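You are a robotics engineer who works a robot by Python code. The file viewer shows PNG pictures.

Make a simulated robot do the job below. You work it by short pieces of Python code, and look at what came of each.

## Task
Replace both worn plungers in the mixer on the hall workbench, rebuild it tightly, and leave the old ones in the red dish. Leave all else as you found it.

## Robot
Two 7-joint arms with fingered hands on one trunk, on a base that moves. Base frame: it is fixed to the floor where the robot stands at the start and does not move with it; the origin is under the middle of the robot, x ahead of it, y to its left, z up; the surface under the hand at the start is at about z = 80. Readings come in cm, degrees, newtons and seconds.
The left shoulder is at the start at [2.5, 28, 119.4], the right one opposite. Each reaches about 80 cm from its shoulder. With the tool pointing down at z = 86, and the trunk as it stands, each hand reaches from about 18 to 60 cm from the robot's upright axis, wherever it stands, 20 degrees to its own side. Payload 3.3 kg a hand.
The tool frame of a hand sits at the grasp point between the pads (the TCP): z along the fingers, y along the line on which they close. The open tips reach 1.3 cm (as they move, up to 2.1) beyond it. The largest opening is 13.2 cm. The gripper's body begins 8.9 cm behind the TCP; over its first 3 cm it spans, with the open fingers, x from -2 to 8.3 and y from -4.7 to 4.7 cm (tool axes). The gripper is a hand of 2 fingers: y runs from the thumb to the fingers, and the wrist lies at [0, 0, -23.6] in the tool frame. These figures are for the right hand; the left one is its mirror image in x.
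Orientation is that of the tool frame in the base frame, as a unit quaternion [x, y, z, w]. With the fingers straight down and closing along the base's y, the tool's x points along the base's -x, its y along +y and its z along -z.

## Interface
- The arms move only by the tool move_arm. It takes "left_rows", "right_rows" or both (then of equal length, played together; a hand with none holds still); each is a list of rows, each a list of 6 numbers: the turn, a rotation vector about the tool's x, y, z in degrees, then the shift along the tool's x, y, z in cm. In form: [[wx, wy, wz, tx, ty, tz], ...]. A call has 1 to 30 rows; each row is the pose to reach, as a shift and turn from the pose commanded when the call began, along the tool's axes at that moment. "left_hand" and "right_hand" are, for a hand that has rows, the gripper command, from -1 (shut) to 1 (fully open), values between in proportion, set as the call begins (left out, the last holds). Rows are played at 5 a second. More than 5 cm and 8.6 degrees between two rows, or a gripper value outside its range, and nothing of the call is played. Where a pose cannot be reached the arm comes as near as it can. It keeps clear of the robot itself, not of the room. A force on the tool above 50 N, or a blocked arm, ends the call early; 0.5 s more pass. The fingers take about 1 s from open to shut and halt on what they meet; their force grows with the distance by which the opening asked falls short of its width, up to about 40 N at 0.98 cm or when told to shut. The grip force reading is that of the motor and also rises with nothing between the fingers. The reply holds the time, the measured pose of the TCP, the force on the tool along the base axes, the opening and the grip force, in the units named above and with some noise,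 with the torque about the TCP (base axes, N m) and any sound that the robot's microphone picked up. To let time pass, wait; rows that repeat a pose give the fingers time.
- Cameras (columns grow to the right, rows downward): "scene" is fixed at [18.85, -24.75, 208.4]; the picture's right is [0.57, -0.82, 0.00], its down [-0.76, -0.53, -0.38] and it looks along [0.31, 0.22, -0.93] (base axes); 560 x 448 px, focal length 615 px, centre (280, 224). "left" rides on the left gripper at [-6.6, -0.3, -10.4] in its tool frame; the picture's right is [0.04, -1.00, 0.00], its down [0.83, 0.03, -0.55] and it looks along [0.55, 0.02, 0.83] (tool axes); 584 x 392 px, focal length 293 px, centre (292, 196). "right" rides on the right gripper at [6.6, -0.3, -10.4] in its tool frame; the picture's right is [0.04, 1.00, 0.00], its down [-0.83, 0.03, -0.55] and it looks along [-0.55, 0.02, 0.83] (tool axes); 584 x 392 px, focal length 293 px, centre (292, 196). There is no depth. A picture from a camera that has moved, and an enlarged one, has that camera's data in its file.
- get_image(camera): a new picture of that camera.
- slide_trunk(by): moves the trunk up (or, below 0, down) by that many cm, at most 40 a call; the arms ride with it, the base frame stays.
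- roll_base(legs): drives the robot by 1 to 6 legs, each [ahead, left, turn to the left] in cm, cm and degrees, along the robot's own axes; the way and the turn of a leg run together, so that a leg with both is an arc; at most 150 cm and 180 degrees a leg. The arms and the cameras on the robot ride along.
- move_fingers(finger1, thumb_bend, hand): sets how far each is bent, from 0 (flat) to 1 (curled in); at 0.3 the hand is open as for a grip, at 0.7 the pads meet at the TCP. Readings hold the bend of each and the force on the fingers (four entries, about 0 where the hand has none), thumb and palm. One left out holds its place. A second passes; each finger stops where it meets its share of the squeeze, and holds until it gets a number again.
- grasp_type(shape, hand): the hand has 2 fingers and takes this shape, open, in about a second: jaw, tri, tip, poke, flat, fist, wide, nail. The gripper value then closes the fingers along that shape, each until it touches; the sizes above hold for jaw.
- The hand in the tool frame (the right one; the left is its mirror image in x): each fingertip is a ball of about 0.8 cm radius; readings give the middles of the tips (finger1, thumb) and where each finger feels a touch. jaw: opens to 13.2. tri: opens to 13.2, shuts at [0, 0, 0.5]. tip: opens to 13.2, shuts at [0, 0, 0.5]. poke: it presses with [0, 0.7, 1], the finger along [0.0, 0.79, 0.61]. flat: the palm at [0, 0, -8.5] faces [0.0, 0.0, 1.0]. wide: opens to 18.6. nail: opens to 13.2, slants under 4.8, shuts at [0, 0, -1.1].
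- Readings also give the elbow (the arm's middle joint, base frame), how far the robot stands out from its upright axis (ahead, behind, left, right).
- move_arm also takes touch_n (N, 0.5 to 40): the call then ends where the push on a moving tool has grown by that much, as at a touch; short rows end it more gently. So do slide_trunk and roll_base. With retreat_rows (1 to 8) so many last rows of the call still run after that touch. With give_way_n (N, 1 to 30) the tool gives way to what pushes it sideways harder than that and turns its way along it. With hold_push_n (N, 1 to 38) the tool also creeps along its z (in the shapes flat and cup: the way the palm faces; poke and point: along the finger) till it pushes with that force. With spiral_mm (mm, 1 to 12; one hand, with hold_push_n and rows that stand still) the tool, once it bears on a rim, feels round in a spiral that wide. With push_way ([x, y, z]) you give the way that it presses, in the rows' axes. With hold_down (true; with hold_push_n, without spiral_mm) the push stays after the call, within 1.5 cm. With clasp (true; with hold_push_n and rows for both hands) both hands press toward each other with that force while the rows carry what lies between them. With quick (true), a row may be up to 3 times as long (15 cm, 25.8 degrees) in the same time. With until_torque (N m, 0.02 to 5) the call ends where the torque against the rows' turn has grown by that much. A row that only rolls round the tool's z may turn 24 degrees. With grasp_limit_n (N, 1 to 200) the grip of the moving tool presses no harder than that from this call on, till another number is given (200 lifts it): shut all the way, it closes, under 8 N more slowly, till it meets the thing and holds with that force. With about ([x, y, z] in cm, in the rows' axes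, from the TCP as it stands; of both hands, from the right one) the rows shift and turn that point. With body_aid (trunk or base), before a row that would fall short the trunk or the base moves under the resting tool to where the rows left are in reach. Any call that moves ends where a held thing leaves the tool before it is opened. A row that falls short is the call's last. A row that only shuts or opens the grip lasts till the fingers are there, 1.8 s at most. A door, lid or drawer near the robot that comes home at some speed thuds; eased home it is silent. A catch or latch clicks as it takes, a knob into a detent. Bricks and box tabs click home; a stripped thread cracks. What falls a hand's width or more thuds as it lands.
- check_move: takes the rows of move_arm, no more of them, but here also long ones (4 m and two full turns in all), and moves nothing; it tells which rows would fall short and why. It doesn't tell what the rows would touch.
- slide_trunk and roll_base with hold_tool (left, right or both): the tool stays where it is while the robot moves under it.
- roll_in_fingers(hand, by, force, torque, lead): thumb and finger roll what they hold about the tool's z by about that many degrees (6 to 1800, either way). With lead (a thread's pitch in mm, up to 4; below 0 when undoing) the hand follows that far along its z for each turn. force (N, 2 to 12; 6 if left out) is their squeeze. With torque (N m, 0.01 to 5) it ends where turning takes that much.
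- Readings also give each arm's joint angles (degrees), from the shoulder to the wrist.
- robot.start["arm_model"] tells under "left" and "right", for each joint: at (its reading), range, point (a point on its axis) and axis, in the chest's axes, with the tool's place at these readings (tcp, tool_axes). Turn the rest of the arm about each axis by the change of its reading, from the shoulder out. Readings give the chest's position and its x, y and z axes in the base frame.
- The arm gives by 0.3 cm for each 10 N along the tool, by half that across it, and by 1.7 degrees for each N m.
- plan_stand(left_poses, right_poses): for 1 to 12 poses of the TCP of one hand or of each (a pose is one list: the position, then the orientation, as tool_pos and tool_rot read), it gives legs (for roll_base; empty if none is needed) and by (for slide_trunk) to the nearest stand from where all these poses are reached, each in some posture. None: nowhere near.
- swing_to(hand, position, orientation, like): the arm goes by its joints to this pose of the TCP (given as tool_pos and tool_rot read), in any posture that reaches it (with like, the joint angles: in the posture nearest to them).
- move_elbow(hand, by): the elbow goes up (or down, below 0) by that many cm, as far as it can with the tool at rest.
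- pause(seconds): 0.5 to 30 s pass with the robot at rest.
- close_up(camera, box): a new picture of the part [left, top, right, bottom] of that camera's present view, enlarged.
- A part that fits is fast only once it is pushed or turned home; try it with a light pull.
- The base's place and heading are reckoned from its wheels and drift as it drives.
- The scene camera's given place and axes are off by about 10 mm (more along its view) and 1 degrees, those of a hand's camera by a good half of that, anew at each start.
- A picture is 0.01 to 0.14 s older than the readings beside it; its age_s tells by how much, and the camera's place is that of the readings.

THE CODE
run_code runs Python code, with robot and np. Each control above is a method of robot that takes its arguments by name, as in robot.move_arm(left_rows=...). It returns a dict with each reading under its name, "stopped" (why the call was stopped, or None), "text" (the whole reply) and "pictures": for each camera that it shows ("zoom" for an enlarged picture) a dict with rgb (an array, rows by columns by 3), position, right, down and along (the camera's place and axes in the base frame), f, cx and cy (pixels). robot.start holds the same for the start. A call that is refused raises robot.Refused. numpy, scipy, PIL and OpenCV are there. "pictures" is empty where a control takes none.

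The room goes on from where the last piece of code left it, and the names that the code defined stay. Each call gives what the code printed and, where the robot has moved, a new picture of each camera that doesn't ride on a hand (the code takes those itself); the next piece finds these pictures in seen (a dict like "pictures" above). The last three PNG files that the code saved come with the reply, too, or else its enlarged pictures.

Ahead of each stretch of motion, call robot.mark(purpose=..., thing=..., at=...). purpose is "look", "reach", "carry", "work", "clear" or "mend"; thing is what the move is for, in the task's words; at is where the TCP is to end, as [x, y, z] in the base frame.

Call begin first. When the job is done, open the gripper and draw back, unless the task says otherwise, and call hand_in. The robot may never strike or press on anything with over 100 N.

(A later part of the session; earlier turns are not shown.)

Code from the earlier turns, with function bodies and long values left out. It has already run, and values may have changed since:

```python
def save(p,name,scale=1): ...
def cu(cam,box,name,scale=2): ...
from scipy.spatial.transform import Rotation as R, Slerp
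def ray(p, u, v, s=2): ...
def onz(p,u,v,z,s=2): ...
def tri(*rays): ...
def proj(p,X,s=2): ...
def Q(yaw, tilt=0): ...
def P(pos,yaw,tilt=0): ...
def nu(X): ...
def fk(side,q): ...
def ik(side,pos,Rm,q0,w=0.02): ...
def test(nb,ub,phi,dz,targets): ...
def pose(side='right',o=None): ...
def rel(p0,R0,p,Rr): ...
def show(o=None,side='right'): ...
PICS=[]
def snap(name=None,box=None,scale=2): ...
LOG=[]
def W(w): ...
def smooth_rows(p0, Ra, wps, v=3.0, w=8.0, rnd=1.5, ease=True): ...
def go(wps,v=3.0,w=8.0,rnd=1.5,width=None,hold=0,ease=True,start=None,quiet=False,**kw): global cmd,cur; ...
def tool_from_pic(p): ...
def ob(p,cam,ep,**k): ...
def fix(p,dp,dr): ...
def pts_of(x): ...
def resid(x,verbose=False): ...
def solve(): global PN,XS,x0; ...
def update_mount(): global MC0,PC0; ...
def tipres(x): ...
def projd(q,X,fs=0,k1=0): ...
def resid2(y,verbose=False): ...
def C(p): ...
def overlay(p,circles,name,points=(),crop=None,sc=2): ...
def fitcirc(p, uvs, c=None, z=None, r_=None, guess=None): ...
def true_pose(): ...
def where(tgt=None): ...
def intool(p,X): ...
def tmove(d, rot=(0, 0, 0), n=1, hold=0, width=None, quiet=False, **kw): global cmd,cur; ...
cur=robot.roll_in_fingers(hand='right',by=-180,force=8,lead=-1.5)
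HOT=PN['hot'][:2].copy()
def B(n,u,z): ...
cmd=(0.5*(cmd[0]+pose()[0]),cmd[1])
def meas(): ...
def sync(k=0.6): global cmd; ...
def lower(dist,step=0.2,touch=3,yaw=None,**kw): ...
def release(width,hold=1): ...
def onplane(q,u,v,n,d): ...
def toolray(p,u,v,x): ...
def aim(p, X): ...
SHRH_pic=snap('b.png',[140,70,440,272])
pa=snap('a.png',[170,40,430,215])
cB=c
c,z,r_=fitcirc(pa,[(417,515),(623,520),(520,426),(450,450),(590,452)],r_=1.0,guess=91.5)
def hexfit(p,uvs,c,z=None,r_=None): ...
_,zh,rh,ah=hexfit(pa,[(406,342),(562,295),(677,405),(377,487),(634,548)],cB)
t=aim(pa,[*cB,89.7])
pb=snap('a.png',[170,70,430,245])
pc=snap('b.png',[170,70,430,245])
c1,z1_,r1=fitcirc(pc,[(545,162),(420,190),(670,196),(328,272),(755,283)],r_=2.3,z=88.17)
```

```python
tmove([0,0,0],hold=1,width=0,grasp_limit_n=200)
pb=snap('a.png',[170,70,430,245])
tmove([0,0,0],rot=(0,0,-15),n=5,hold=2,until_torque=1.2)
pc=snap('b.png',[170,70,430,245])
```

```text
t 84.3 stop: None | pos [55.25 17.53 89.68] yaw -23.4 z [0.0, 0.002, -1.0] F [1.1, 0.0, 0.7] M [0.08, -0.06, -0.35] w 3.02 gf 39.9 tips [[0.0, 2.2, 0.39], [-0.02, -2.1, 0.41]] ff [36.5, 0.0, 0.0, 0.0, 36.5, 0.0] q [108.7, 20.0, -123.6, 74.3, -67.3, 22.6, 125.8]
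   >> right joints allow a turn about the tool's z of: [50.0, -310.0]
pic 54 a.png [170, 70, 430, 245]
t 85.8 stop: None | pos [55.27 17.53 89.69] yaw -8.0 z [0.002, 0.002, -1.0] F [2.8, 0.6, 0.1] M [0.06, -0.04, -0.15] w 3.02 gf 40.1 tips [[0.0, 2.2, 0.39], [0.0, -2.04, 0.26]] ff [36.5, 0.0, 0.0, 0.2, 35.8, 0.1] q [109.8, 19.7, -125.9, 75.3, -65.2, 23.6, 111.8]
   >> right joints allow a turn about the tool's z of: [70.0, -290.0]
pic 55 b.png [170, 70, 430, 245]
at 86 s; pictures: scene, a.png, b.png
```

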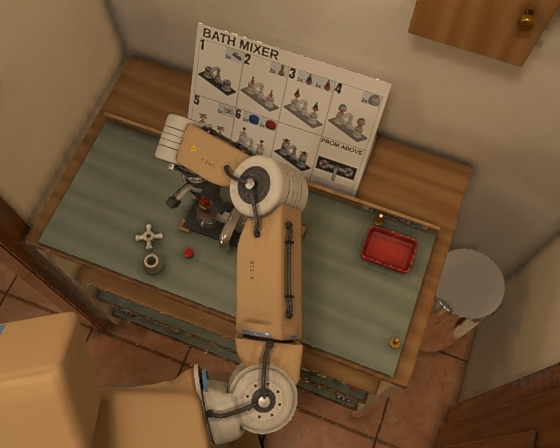

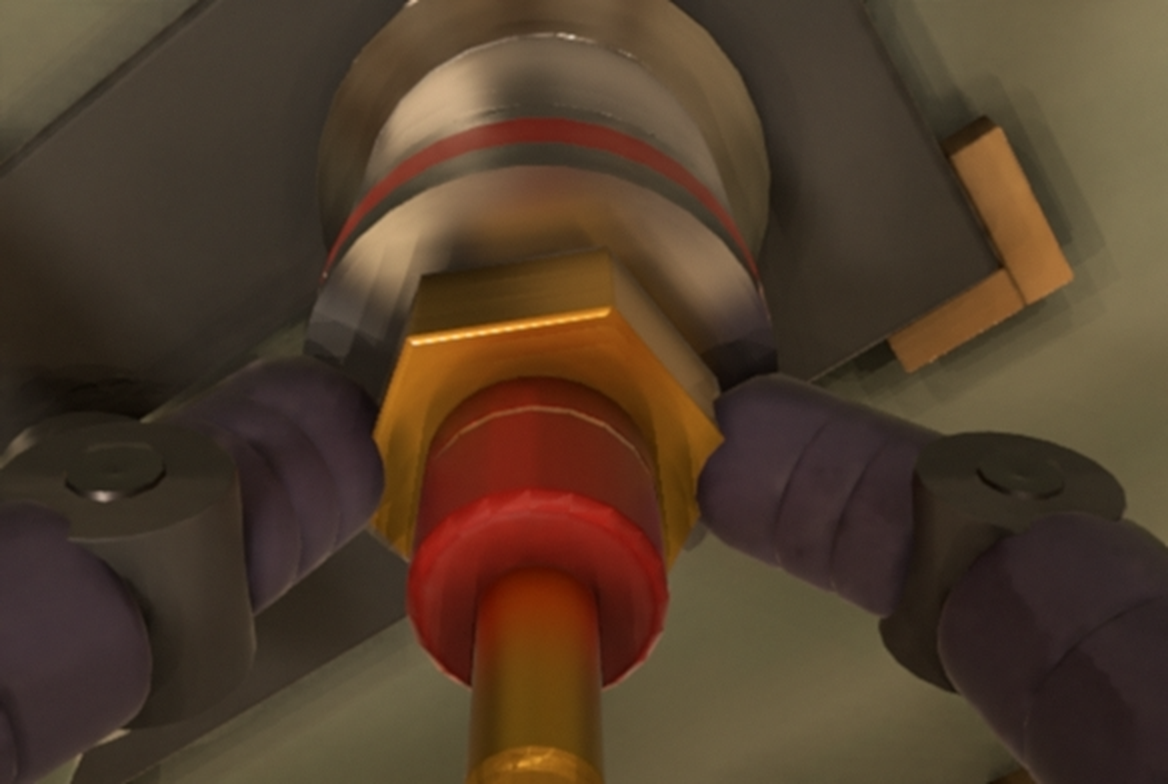

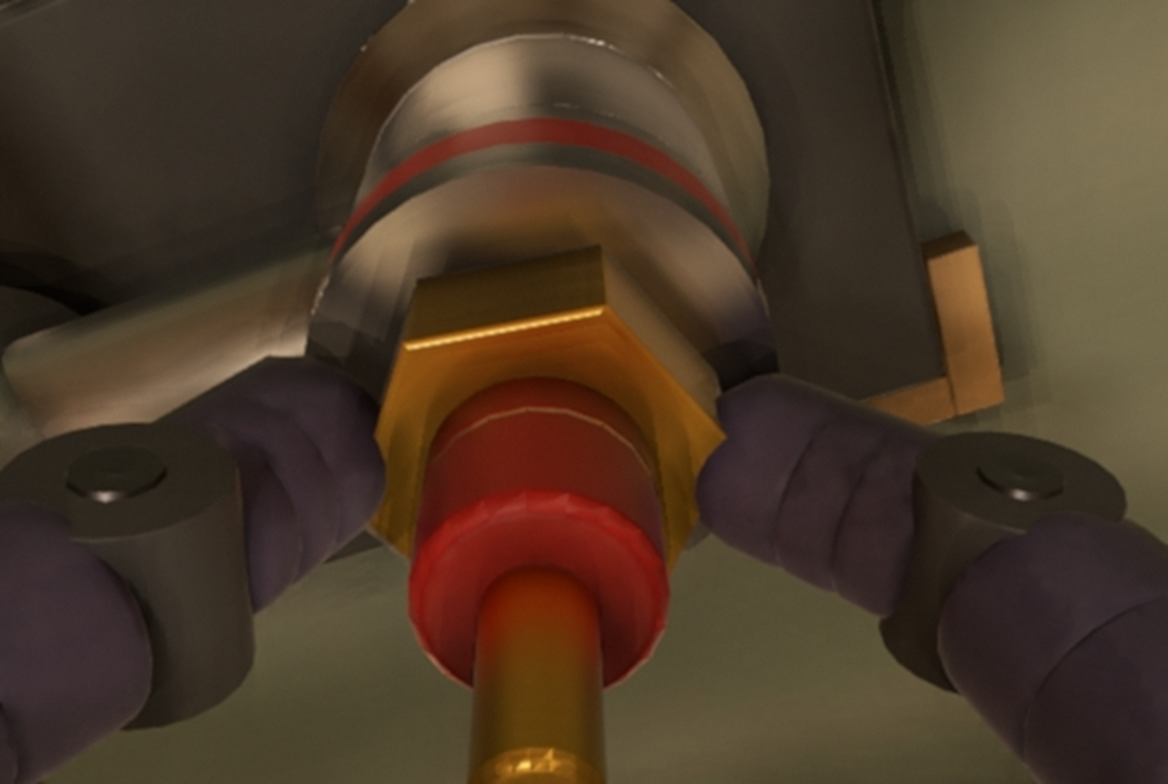

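```python
sync(0.6)
def twist(deg,rise,step=8.4,hold=1,**kw):
    # deg>0: anticlockwise from above (undo); rise in cm
    n=int(np.ceil(abs(deg)/step))
    return tmove([0,0,-rise],rot=(0,0,-deg),n=n,hold=min(hold,30-n),**kw)
print(robot.check_move(right_rows=[[0,0,-8.4*i,0,0,-0.15*i/29] for i in range(1,30)])['text'])
twist(243,0.17,until_torque=0.6)
pc=snap('b.png',[170,70,430,245])
```

```text
every row is in reach
right fingertips at the last pose, as now bent (base frame): [[57.1, 16.4, 89.5], [53.6, 18.7, 89.6]]
t 92.3 stop: None | pos [55.23 17.7  89.96] yaw -124.9 z [0.003, -0.001, -1.0] F [-1.2, 0.0, -0.3] M [-0.03, 0.0, -0.04] w 2.96 gf 18.8 tips [[0.02, 2.16, 0.56], [0.05, -2.07, 0.37]] ff [19.7, 0.0, 0.0, 0.1, 21.2, 0.0] q [110.6, 18.7, -128.0, 75.2, -63.6, 25.0, -130.6]
   >> right joints allow a turn about the tool's z of: [310.0, -50.0]
pic 57 b.png [170, 70, 430, 245]
at 92 s; pictures: scene, b.png
```

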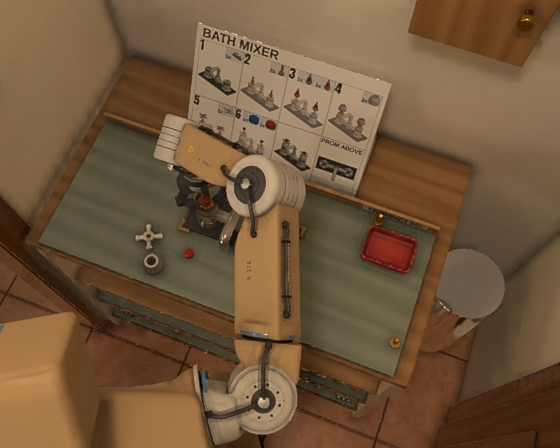

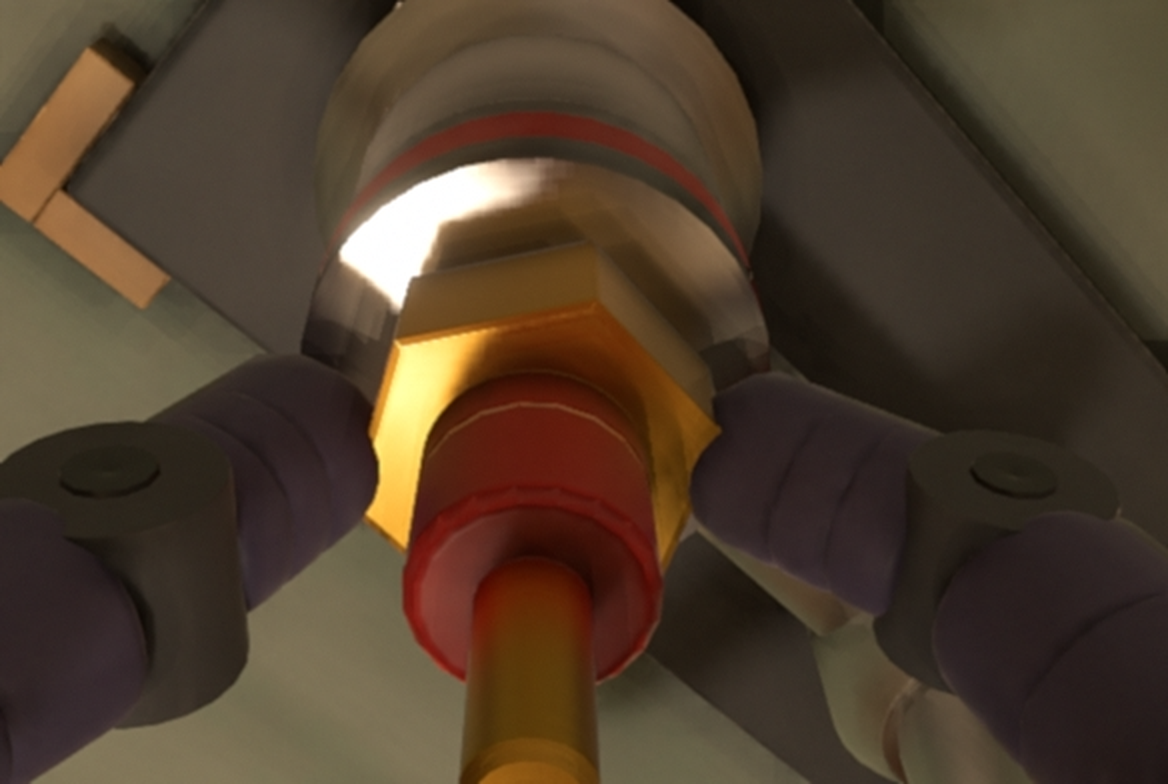

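```python
c1,z1_,r1=fitcirc(pc,[(535,158),(420,185),(670,196),(340,250),(750,283)],r_=2.3,z=88.17);print(intool(pc,[*c1,z1_]))
hexfit(pc,[(396,343),(598,300),(720,430),(363,520)],c1,r_=1.67)
fitcirc(pc,[(403,585),(663,590),(533,486)],r_=1.0,c=c1,guess=91.5)
fitcirc(PICS[55],[(408,590),(670,595),(538,491)],r_=1.0,c=fitcirc(PICS[55],[(550,166),(420,196),(670,198),(332,272),(758,283)],r_=2.3,z=88.17)[0],guess=91.5)
tmove([0,0,-0.2],n=2,hold=2,touch_n=4);print(cur.get('right_mean force'))
pd=snap('b.png',[170,70,430,245])
```

```text
circle [55.26 17.53] z 88.17 r 2.30 res [-0.0, -0.0, 0.0, 0.0, 0.0]
[-0.   -0.01  1.66]
circle [55.26 17.53] z 89.63 r 1.67 res [-0.01, -0.01, -0.02, -0.02]
corners [100.91  38.56 -19.93 165.94] -> corner dir -18.7; grip yaw (flats) 41.3 mod 60
circle [55.26 17.53] z 91.66 r 1.00 res [-0.01, -0.02, -0.0]
circle [55.32 17.61] z 88.17 r 2.30 res [-0.01, -0.01, -0.0, 0.02, 0.02]
circle [55.32 17.61] z 91.53 r 1.00 res [0.01, -0.04, -0.0]
t 93.4 stop: stopped in row 3 (right hand): the force on the tool changed by as much as was asked; the commanded pose now lies on the row's line, as far along as the tool got | pos [55.24 17.67 89.97] yaw -125.0 z [0.003, -0.001, -1.0] F [-0.4, 0.7, -2.7] M [-0.01, -0.01, -0.02] w 2.81 gf 27.5 tips [[0.02, 2.16, 0.56], [-0.04, -2.14, 0.36]] ff [24.7, 0.0, 0.0, 0.0, 25.6, 0.0] q [110.7, 18.9, -127.9, 75.4, -63.6, 24.9, -130.5]
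   >> right joints allow a turn about the tool's z of: [310.0, -50.0]
   >> stopped in row 3 (right hand): the force on the tool changed by as much as was asked; the commanded pose now lies on the row's line, as far along as the tool got
None
pic 58 b.png [170, 70, 430, 245]
at 93 s; pictures: scene, b.png
```

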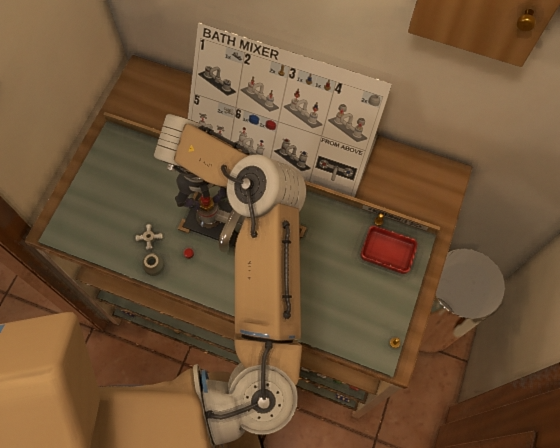

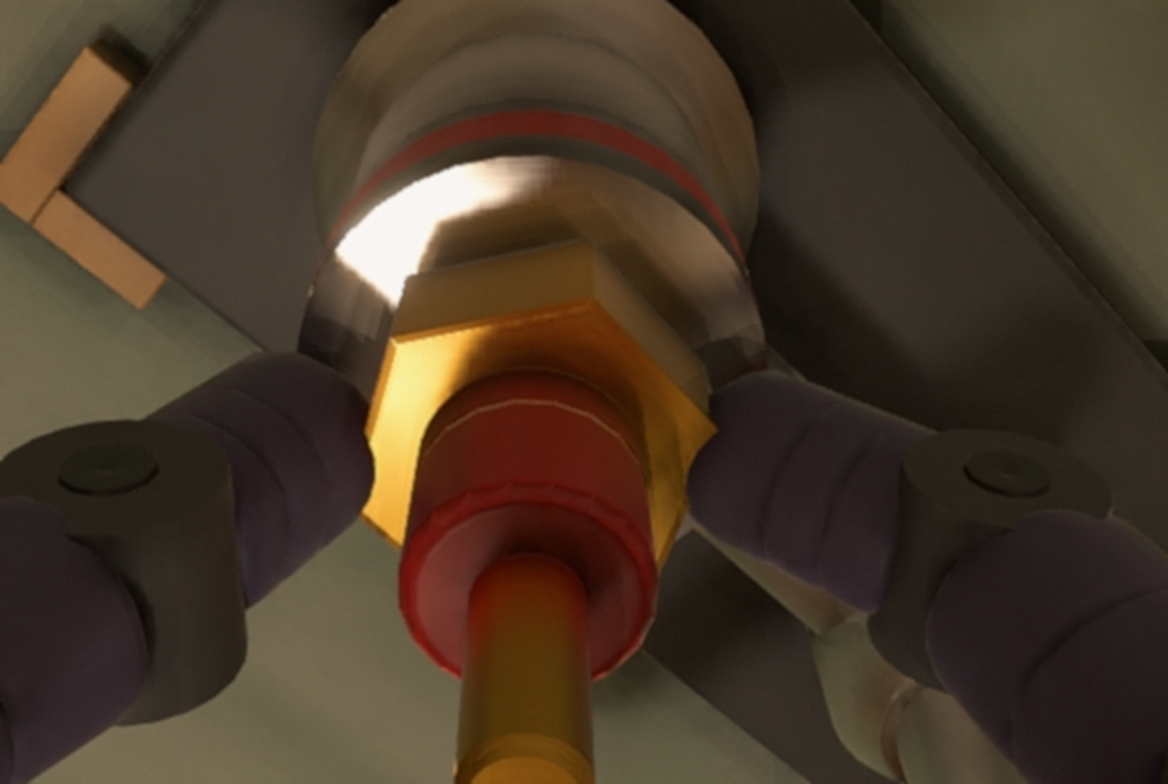

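```python
def yaw_of(Rr):
    x=Rr.apply([-1,0,0]);return np.degrees(np.arctan2(x[1],x[0]))
def swing(deg,**kw):
    n=int(np.ceil(abs(deg)/23))+1
    wts=np.ones(n);wts[0]=0.6;wts[-1]=0.4;s=np.cumsum(wts)/wts.sum()
    global cur,cmd
    rows=[[0,0,float(-deg*k),0,0,0] for k in s]
    cur=robot.move_arm(right_rows=rows,**kw);LOG.append(cur);cmd=(cmd[0],cmd[1]*R.from_rotvec([0,0,-np.radians(deg)]));show()
tmove([0,0,0.05],hold=0,width=4.0)
swing(-19-235)
sync(0.6)
pa=snap('a.png',[170,70,430,245])
```

```text
t 95.0 stop: None | pos [55.29 17.72 89.91] yaw -124.9 z [0.003, -0.001, -1.0] F [0.0, -0.6, -0.6] M [-0.03, -0.01, 0.0] w 4.12 gf 0.0 tips [[0.09, 2.82, 0.5], [0.06, -2.82, 0.44]] ff [0.0, 0.1, 0.0, 0.1, 0.0, 0.0] q [110.5, 18.7, -128.0, 75.0, -63.6, 25.1, -130.7]
   >> right joints allow a turn about the tool's z of: [310.0, -50.0]
t 98.2 stop: None | pos [55.34 17.67 89.7 ] yaw -19.1 z [0.001, -0.004, -1.0] F [-0.5, -0.5, 0.2] M [0.04, 0.02, 0.02] w 4.09 gf 0.0 tips [[0.09, 2.82, 0.5], [0.06, -2.82, 0.44]] ff [0.1, 0.0, 0.0, 0.1, 0.0, 0.1] q [106.6, 20.3, -119.4, 72.2, -71.4, 20.5, 118.9]
   >> right joints allow a turn about the tool's z of: [60.0, -300.0]
pic 60 a.png [170, 70, 430, 245]
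at 98 s; pictures: scene, a.png
```

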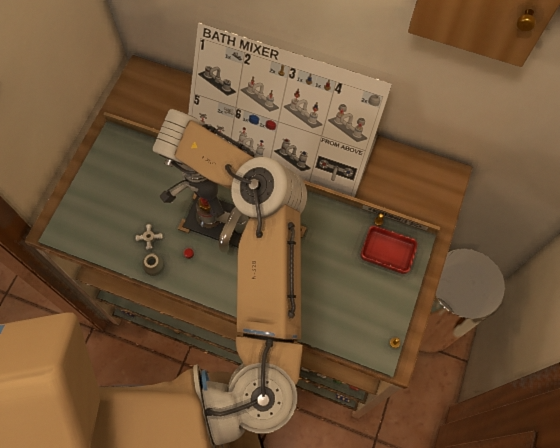

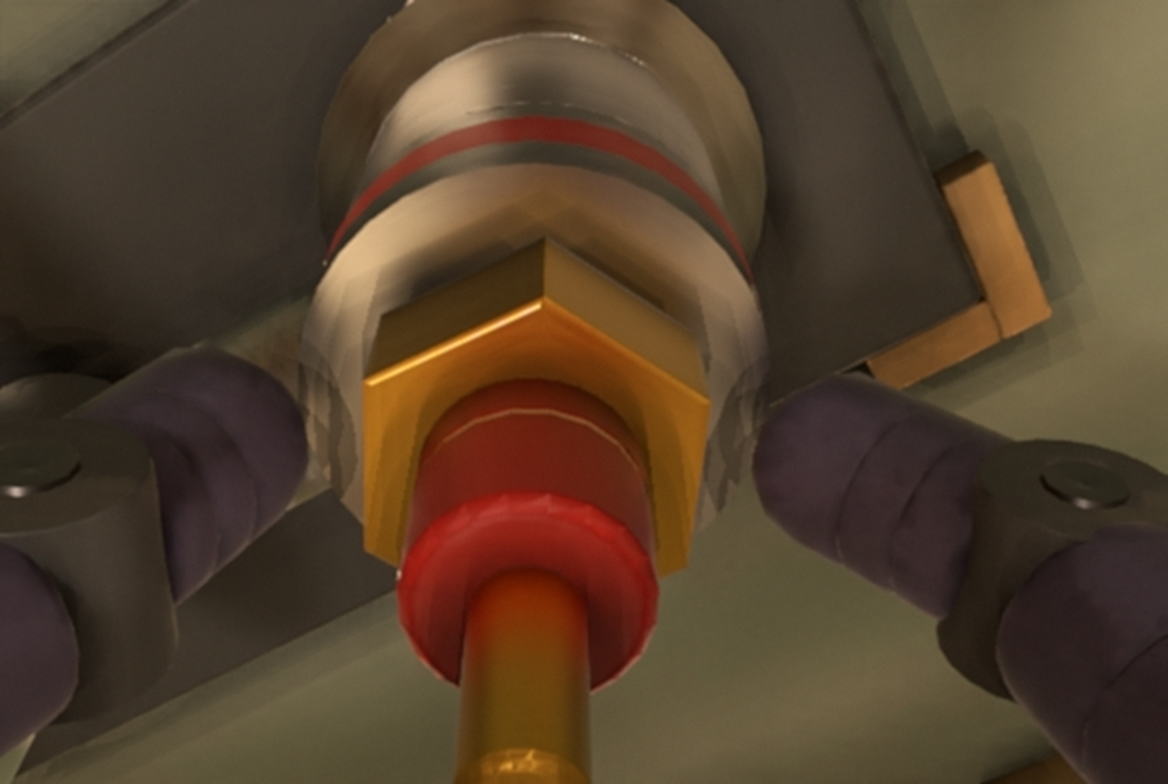

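```python
c1,z1_,r1=fitcirc(pa,[(535,163),(420,190),(670,202),(325,272),(752,288)],r_=2.3,z=88.17);d=intool(pa,[*c1,z1_]);print(d)
hexfit(pa,[(364,383),(544,299),(709,401),(364,549),(688,568)],c1,r_=1.68)
tmove([d[0],d[1],0],hold=1,width=0,grasp_limit_n=25)
UNDONE=268
twist(100,0.05,hold=0,hold_push_n=2.5,push_way=[0,0,-1])
pc=snap('b.png',[170,70,430,245])
```

```text
circle [55.3  17.53] z 88.17 r 2.30 res [-0.0, -0.01, -0.0, 0.02, 0.01]
[-0.02 -0.01  1.59]
circle [55.3  17.53] z 89.75 r 1.68 res [0.01, 0.01, -0.01, 0.01, -0.0]
corners [-141.1   159.43  100.38  -82.42   39.63] -> corner dir -20.8; grip yaw (flats) 39.2 mod 60
t 99.5 stop: None | pos [55.42 17.6  89.71] yaw -19.0 z [0.003, -0.005, -1.0] F [2.4, 0.8, 0.4] M [0.1, -0.01, -0.04] w 3.01 gf 25.1 tips [[-0.02, 2.21, 0.6], [-0.02, -2.2, 0.42]] ff [22.7, 0.0, 0.1, 0.0, 21.4, 0.0] q [106.6, 20.5, -119.4, 72.4, -71.3, 20.2, 118.9]
   >> right joints allow a turn about the tool's z of: [60.0, -300.0]
t 102.4 stop: None | pos [55.23 17.58 89.96] yaw 81.2 z [0.004, 0.001, -1.0] F [1.1, 3.7, -1.2] M [0.04, 0.03, -0.03] w 2.93 gf 24.9 tips [[0.07, 2.09, 0.48], [-0.02, -2.2, 0.42]] ff [21.5, 0.0, 0.1, 0.0, 23.2, 0.1] q [114.0, 17.2, -135.1, 77.9, -56.2, 28.1, 27.7]
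   >> right joints allow a turn about the tool's z of: [160.0, -200.0]
pic 61 b.png [170, 70, 430, 245]
at 102 s; pictures: scene, b.png
```

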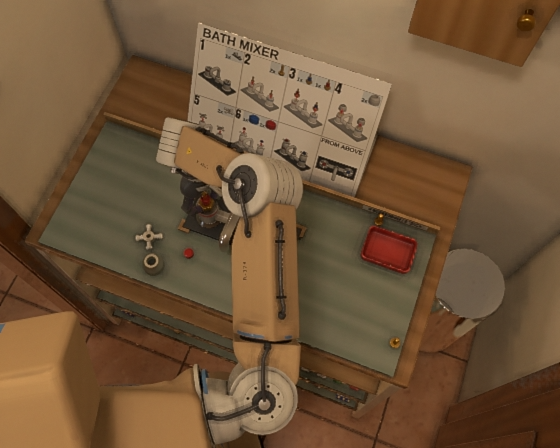

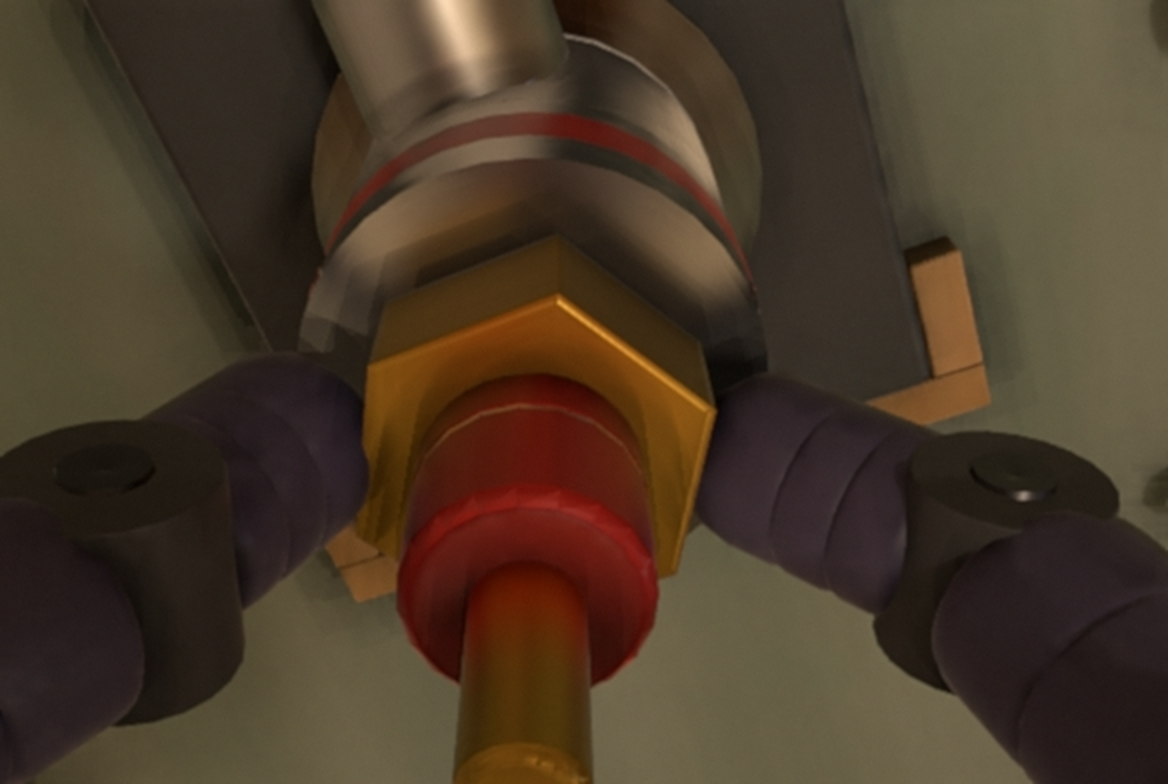

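```python
twist(180,0.09,hold=0,hold_push_n=2.5,push_way=[0,0,-1])
pc=snap('b.png',[170,70,430,245])
```

```text
t 107.3 stop: None | pos [55.31 17.63 89.95] yaw -98.6 z [0.007, -0.002, -1.0] F [-1.1, -0.4, -1.9] M [-0.01, 0.0, -0.05] w 2.9 gf 25.1 tips [[0.07, 2.09, 0.48], [-0.02, -2.2, 0.42]] ff [21.7, 0.0, 0.0, 0.0, 23.2, 0.0] q [118.9, 12.7, -147.6, 80.6, -42.6, 33.4, -144.5]
   >> right joints allow a turn about the tool's z of: [340.0, -20.0]
pic 62 b.png [170, 70, 430, 245]
at 107 s; pictures: scene, b.png
```

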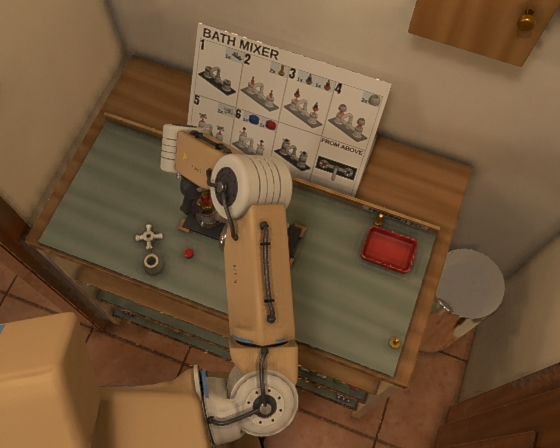

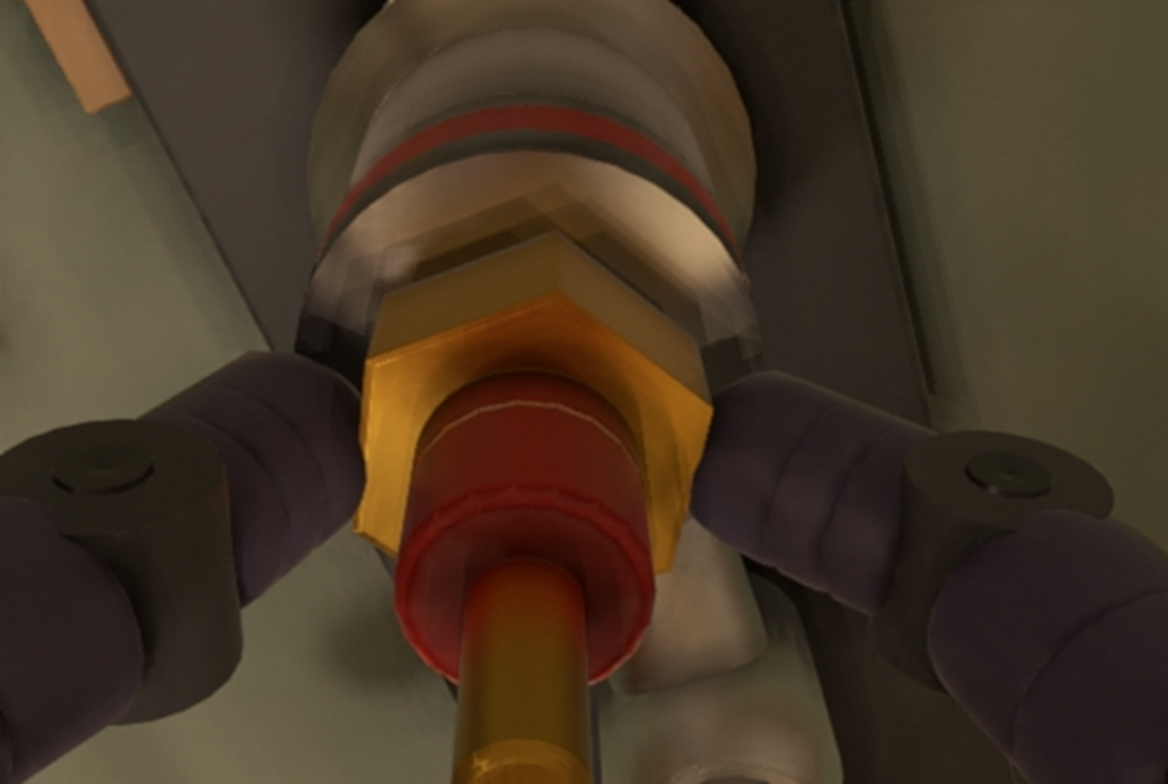

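```python
c1,z1_,r1=fitcirc(pc,[(530,151),(420,178),(665,190),(325,255),(745,275)],r_=2.3,z=88.17);print(intool(pc,[*c1,z1_]))
_,zh,_,ah=hexfit(pc,[(364,361),(560,293),(714,408),(355,530),(671,571)],c1,r_=1.68)
fitcirc(pc,[(394,590),(656,592),(526,484)],r_=1.0,c=c1,guess=91.5)
sync(0.5)
tmove([0,0,0.0],hold=0,width=4.0)
swing(-45.5-261.4)
sync(0.6)
pa=snap('a.png',[170,70,430,245])
```

```text
circle [55.34 17.46] z 88.17 r 2.30 res [-0.0, -0.02, -0.0, 0.03, 0.02]
[ 0.01 -0.06  1.84]
circle [55.34 17.46] z 89.88 r 1.68 res [0.06, -0.01, 0.01, 0.02, -0.0]
corners [ 135.53   74.29   14.32 -165.95  -46.37] -> corner dir 14.4; grip yaw (flats) 14.4 mod 60
circle [55.34 17.46] z 91.81 r 1.00 res [0.01, -0.04, -0.0]
t 108.5 stop: None | pos [55.16 17.56 90.17] yaw -98.8 z [0.005, -0.003, -1.0] F [0.3, -0.4, -0.1] M [0.01, 0.02, -0.01] w 3.91 gf 0.0 tips [[0.08, 2.82, 0.48], [-0.04, -2.7, 0.44]] ff [0.0, 0.0, 0.0, 0.0, 0.1, 0.0] q [119.0, 12.7, -147.6, 80.5, -42.6, 33.7, -144.4]
   >> right joints allow a turn about the tool's z of: [340.0, -20.0]
t 111.9 stop: None | pos [55.14 17.52 90.18] yaw -46.1 z [0.005, -0.004, -1.0] F [0.2, -0.4, -0.1] M [-0.02, -0.01, 0.0] w 3.97 gf 0.1 tips [[0.08, 2.82, 0.48], [-0.04, -2.7, 0.44]] ff [0.0, 0.1, 0.0, 0.0, 0.0, 0.0] q [105.9, 20.6, -117.2, 71.8, -73.4, 19.2, 144.9]
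   >> right joints allow a turn about the tool's z of: [30.0, -330.0]
pic 65 a.png [170, 70, 430, 245]
at 112 s; pictures: scene, a.png
```

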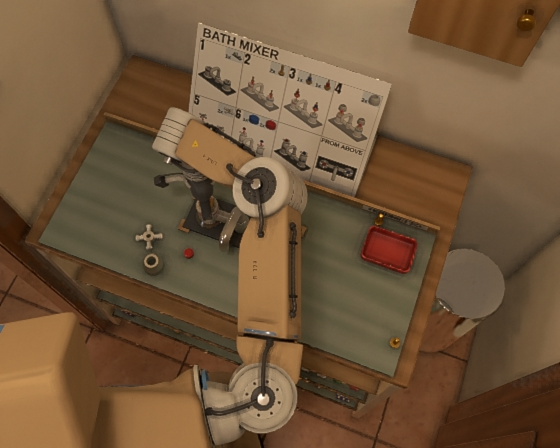

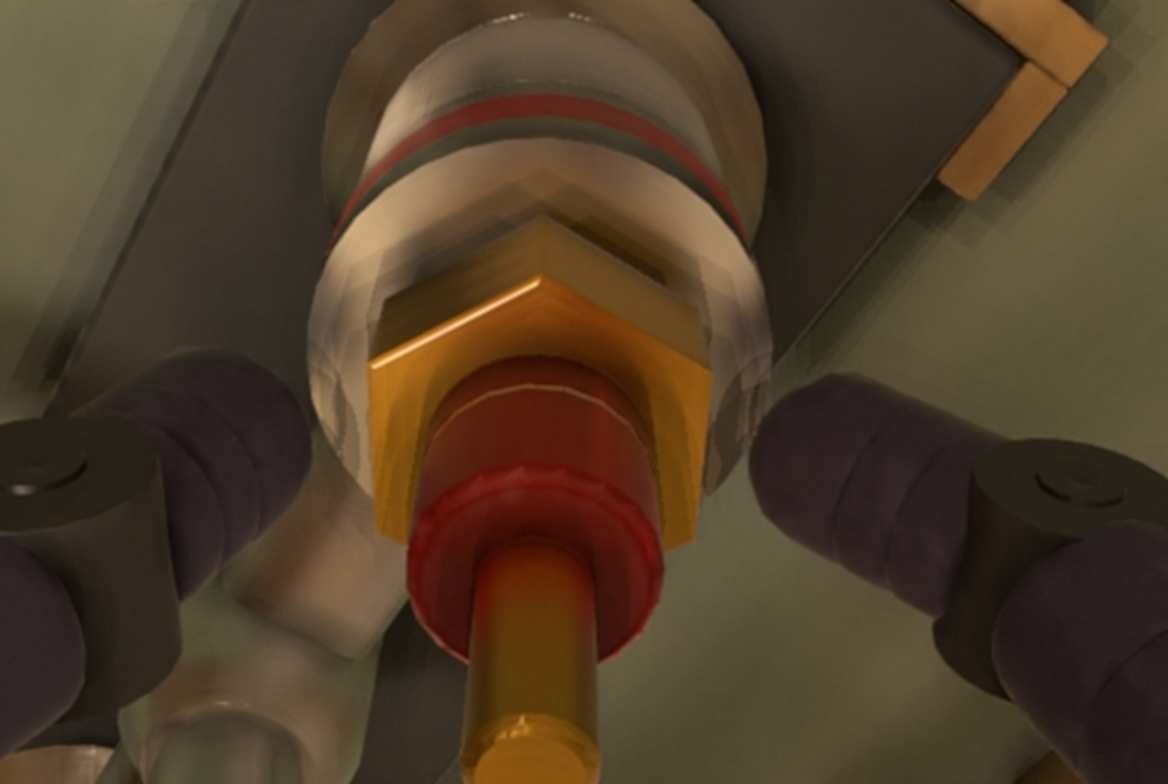

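```python
c1,z1_,r1=fitcirc(pa,[(540,138),(420,168),(670,175),(330,250),(755,268),(307,345),(772,350)],r_=2.3,z=88.17);d=intool(pa,[*c1,z1_]);print(d)
_,zh,_,ah=hexfit(pa,[(369,364),(542,275),(712,370),(377,533),(696,540)],c1,r_=1.68)
tmove([d[0],d[1],0.2],hold=1,width=0,grasp_limit_n=25)
twist(150,0.08,hold=0,hold_push_n=2.5,push_way=[0,0,-1])
pc=snap('b.png',[170,70,430,245])
```

```text
circle [55.27 17.53] z 88.17 r 2.30 res [-0.01, -0.01, -0.0, 0.03, 0.01, -0.01, 0.0]
[0.09 0.02 1.98]
circle [55.27 17.53] z 89.91 r 1.68 res [0.01, 0.01, 0.02, 0.0, 0.01]
corners [-166.3   134.68   75.57 -105.97   14.76] -> corner dir 14.5; grip yaw (flats) 14.5 mod 60
t 112.7 stop: None | pos [55.22 17.64 89.96] yaw -45.8 z [0.005, -0.004, -1.0] F [-0.8, 0.4, 0.3] M [-0.02, -0.02, -0.03] w 3.08 gf 24.9 tips [[-0.02, 2.15, 0.46], [0.01, -2.29, 0.37]] ff [10.1, 0.0, 0.1, 0.0, 10.5, 0.0] q [105.7, 20.5, -117.2, 71.6, -73.2, 19.1, 144.7]
   >> right joints allow a turn about the tool's z of: [30.0, -330.0]
t 116.7 stop: None | pos [55.22 17.61 90.01] yaw 104.4 z [0.0, -0.003, -1.0] F [0.2, -1.0, -1.7] M [0.01, 0.01, -0.02] w 3.02 gf 25.5 tips [[0.0, 2.11, 0.38], [0.0, -2.2, 0.39]] ff [21.8, 0.0, 0.0, 0.0, 22.5, 0.1] q [116.3, 14.8, -141.6, 78.6, -49.7, 31.6, 8.0]
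   >> right joints allow a turn about the tool's z of: [180.0, -180.0]
pic 66 b.png [170, 70, 430, 245]
at 117 s; pictures: scene, b.png
```

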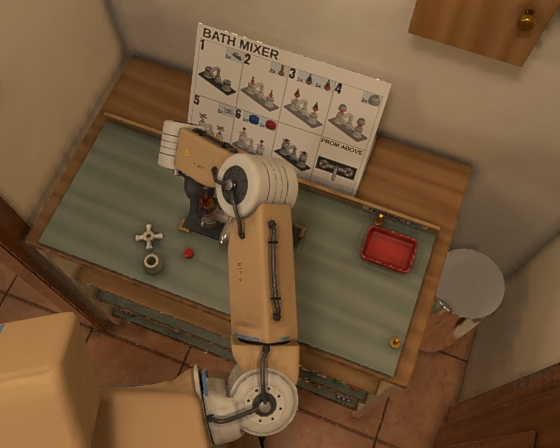

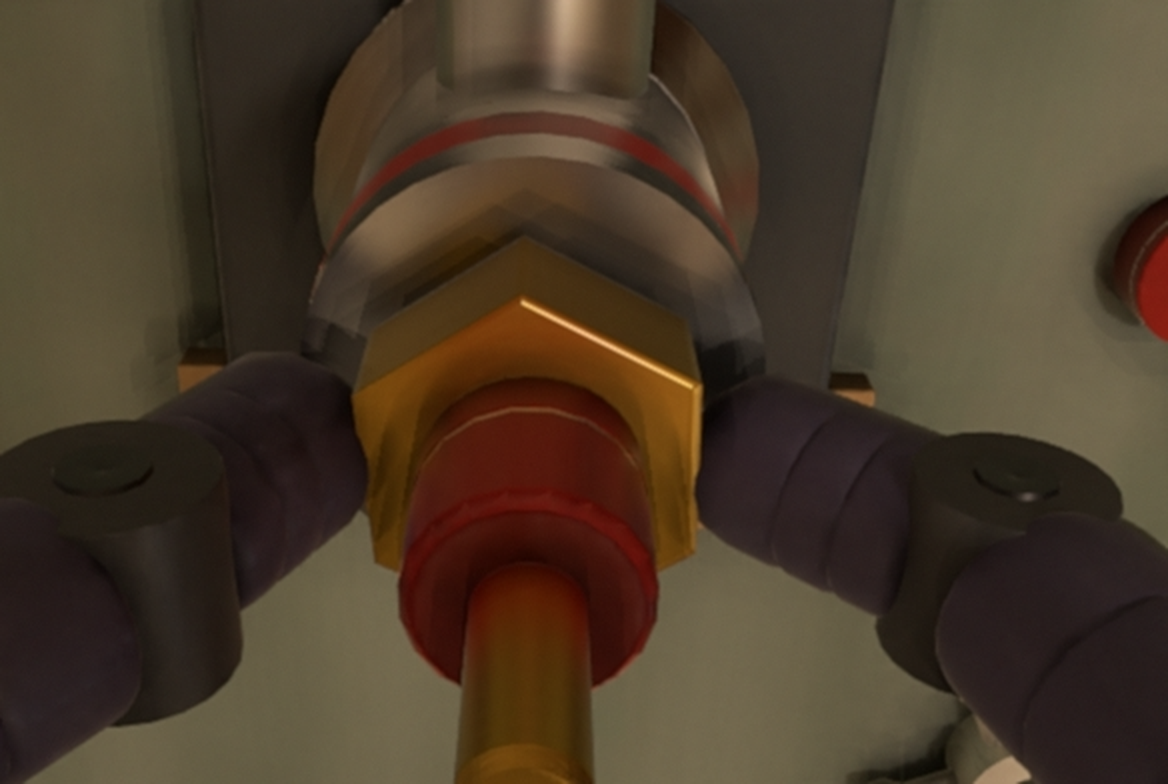

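```python
c1,z1_,r1=fitcirc(pc,[(530,156),(420,185),(665,197),(325,262),(745,285)],r_=2.3,z=88.17)
_,zh,_,ah=hexfit(pc,[(353,395),(522,298),(701,386),(375,565),(695,553)],c1,r_=1.68)
twist(75,0.04,hold=0,hold_push_n=4,push_way=[0,0,-1])
pc=snap('b.png',[170,70,430,245])
```

```text
circle [55.35 17.58] z 88.17 r 2.30 res [0.01, -0.03, -0.0, 0.02, 0.01]
circle [55.35 17.58] z 89.91 r 1.68 res [0.0, -0.0, 0.03, -0.0, 0.01]
corners [ -12.7   -72.3  -132.01   48.82  169.07] -> corner dir -11.8; grip yaw (flats) 48.2 mod 60
t 118.9 stop: None | pos [55.17 17.66 90.09] yaw 179.1 z [0.0, 0.0, -1.0] F [0.6, -1.3, -3.6] M [0.01, -0.02, -0.01] w 3.0 gf 25.0 tips [[0.03, 2.24, 0.52], [0.0, -2.2, 0.39]] ff [22.7, 0.1, 0.0, 0.0, 21.7, 0.0] q [118.7, 12.6, -147.6, 80.3, -42.6, 33.7, -62.4]
   >> right joints allow a turn about the tool's z of: [260.0, -100.0]
pic 67 b.png [170, 70, 430, 245]
at 119 s; pictures: scene, b.png
```

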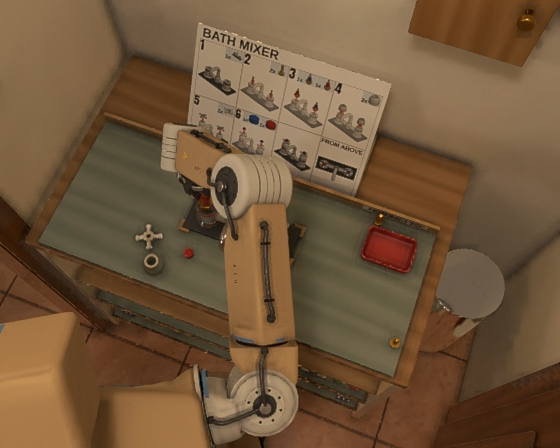

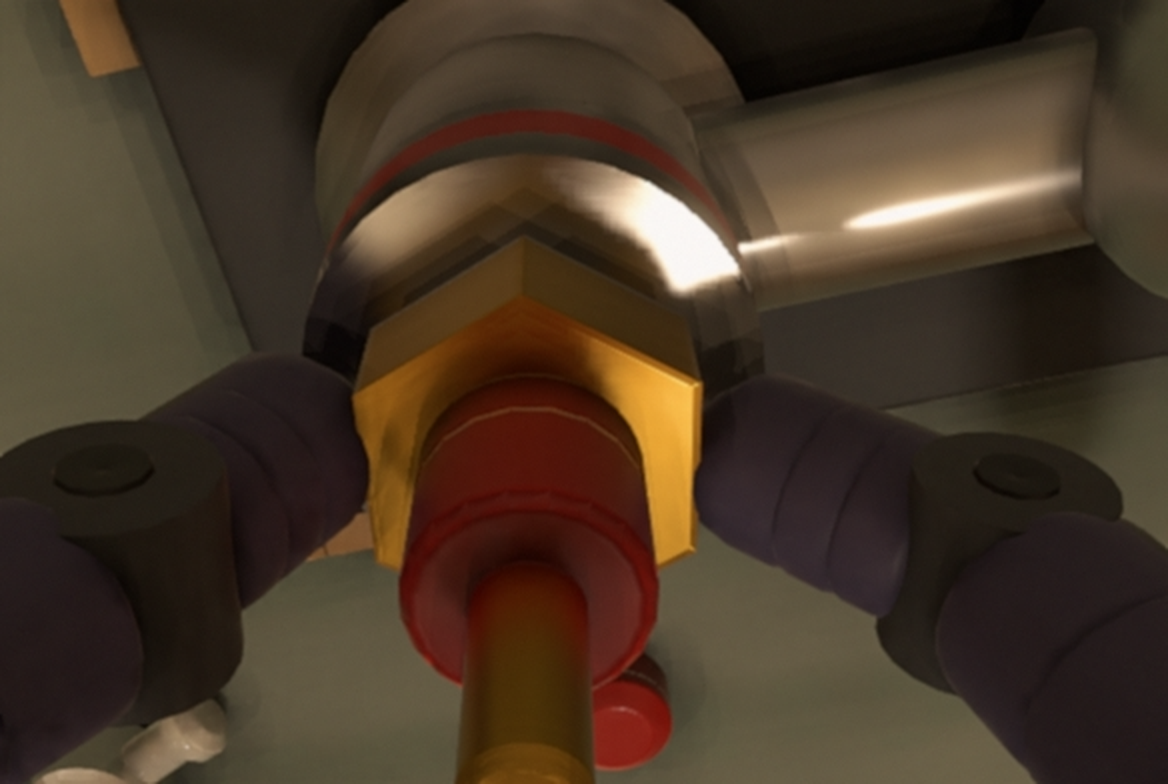

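```python
twist(90,0.05,hold=0,hold_push_n=4,push_way=[0,0,-1])
pc=snap('b.png',[170,70,430,245])
```

```text
t 121.5 stop: None | pos [55.17 17.67 90.11] yaw -90.6 z [0.001, -0.004, -1.0] F [0.1, -1.5, -2.0] M [0.01, 0.0, -0.04] w 3.0 gf 25.3 tips [[-0.03, 2.11, 0.4], [0.0, -2.2, 0.39]] ff [22.2, 0.1, 0.0, 0.0, 22.3, 0.0] q [118.7, 12.6, -147.6, 80.2, -42.7, 33.8, -152.7]
   >> right joints allow a turn about the tool's z of: [350.0, -10.0]
pic 68 b.png [170, 70, 430, 245]
at 121 s; pictures: scene, b.png
```

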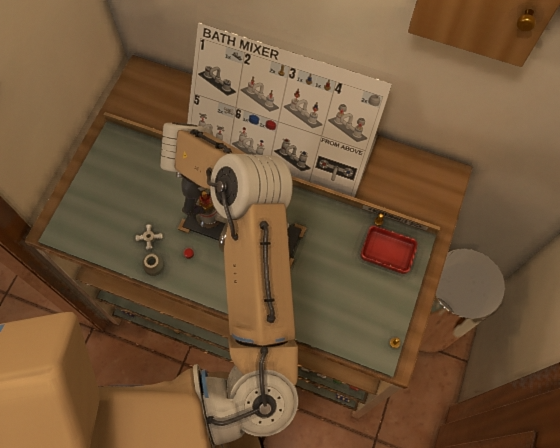

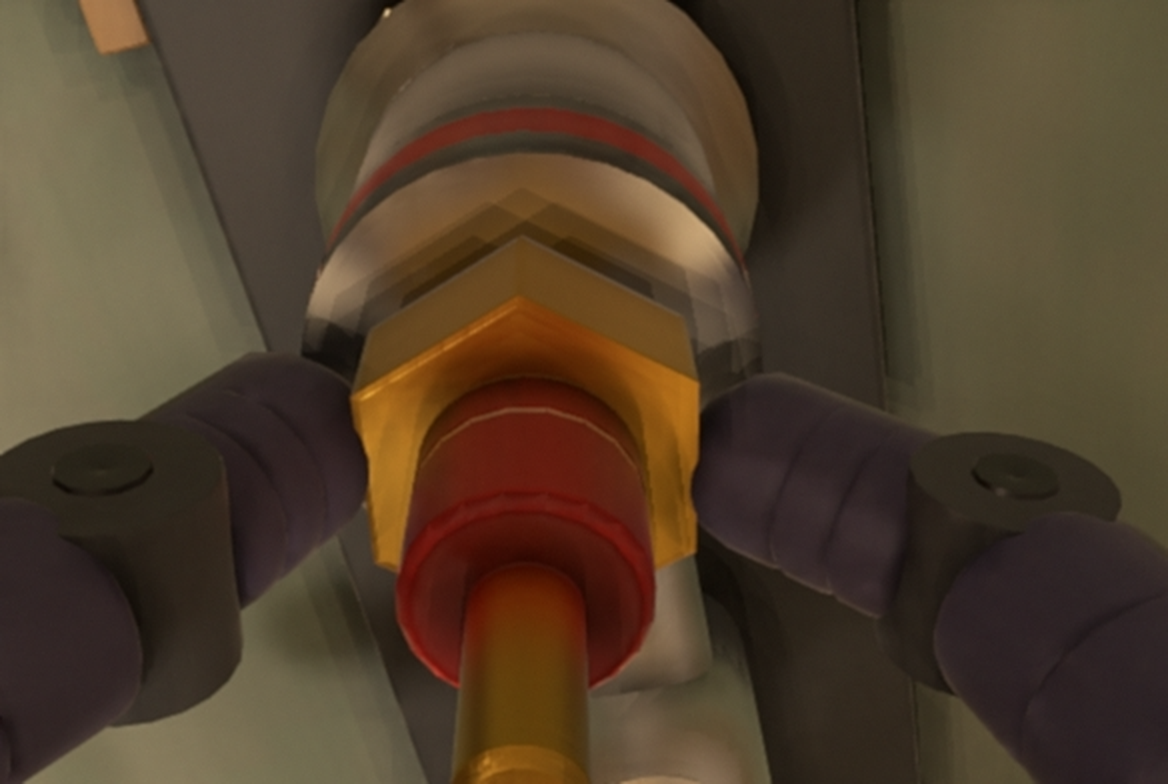

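```python
def collar(p,body,col):
    c1,_,_=fitcirc(p,body,r_=2.3,z=88.17)
    return fitcirc(p,col,r_=1.0,c=c1,guess=91.5)
collar(PICS[66],[(530,156),(420,185),(665,197),(325,262),(745,285)],[(399,592),(659,596),(529,490)])
collar(PICS[67],[(530,154),(420,184),(665,194),(325,262),(745,283)],[(399,592),(659,596),(529,490)])
collar(pc,[(530,152),(420,181),(665,192),(325,258),(745,280)],[(396,594),(656,598),(526,492)])
import cv2
def edge_y(p,u,v0,v1):
    im=np.asarray(p['rgb']).astype(float);col=im[:,int(u/2)-6:int(u/2)+7].mean(1);g=np.linalg.norm(np.diff(col,axis=0),axis=1)
    a,b=int(v0/2),int(v1/2);k=a+np.argmax(g[a:b]);w=g[k-1:k+2];return round(((np.arange(k-1,k+2)+0.5)@w/w.sum()+0.5)*2-0.5,1)
for i in (52,55,57,60,61,62,65,66,67,68):
    p=PICS[i];print(i,edge_y(p,532,90,122),edge_y(p,532,455,500), intool(p,[0,0,0])[2].round(2))
```

```text
circle [55.35 17.58] z 88.17 r 2.30 res [0.01, -0.03, -0.0, 0.02, 0.01]
circle [55.35 17.58] z 91.81 r 1.00 res [-0.04, 0.0, -0.0]
circle [55.21 17.62] z 88.17 r 2.30 res [0.0, -0.03, 0.0, 0.03, 0.01]
circle [55.21 17.62] z 91.93 r 1.00 res [-0.02, -0.0, -0.0]
circle [55.24 17.65] z 88.17 r 2.30 res [0.0, -0.03, 0.0, 0.03, 0.01]
circle [55.24 17.65] z 91.94 r 1.00 res [-0.01, -0.03, -0.0]
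52 101.5 491.1 89.58
55 117.9 491.4 89.48
57 111.4 485.3 89.77
60 115.6 493.7 89.61
61 111.8 495.6 89.62
62 105.4 485.3 89.83
65 93.7 483.5 89.93
66 111.2 495.3 90.1
67 109.6 489.6 90.24
68 107.5 491.4 90.03
at 121 s; pictures: none, as the robot has not moved
```

```python
sync(0.5)
tmove([0,0,0.05],hold=0,width=4.0,quiet=True)
swing(-27-269.4)
sync(0.6)
pa=snap('a.png',[170,70,430,245])
print(cmd[0],HOT)
```

```text
t 126.1 stop: None | pos [55.2  17.69 90.28] yaw -27.2 z [0.001, -0.004, -1.0] F [0.4, -0.8, 0.8] M [-0.02, -0.01, -0.03] w 4.11 gf 0.0 tips [[0.03, 2.8, 0.46], [0.04, -2.8, 0.42]] ff [0.1, 0.0, 0.1, 0.1, 0.0, 0.0] q [106.2, 20.5, -117.4, 71.5, -73.2, 19.8, 126.1]
   >> right joints allow a turn about the tool's z of: [50.0, -310.0]
pic 71 a.png [170, 70, 430, 245]
[55.24 17.68 90.2 ] [55.3  17.65]
at 126 s; pictures: scene, a.png
```

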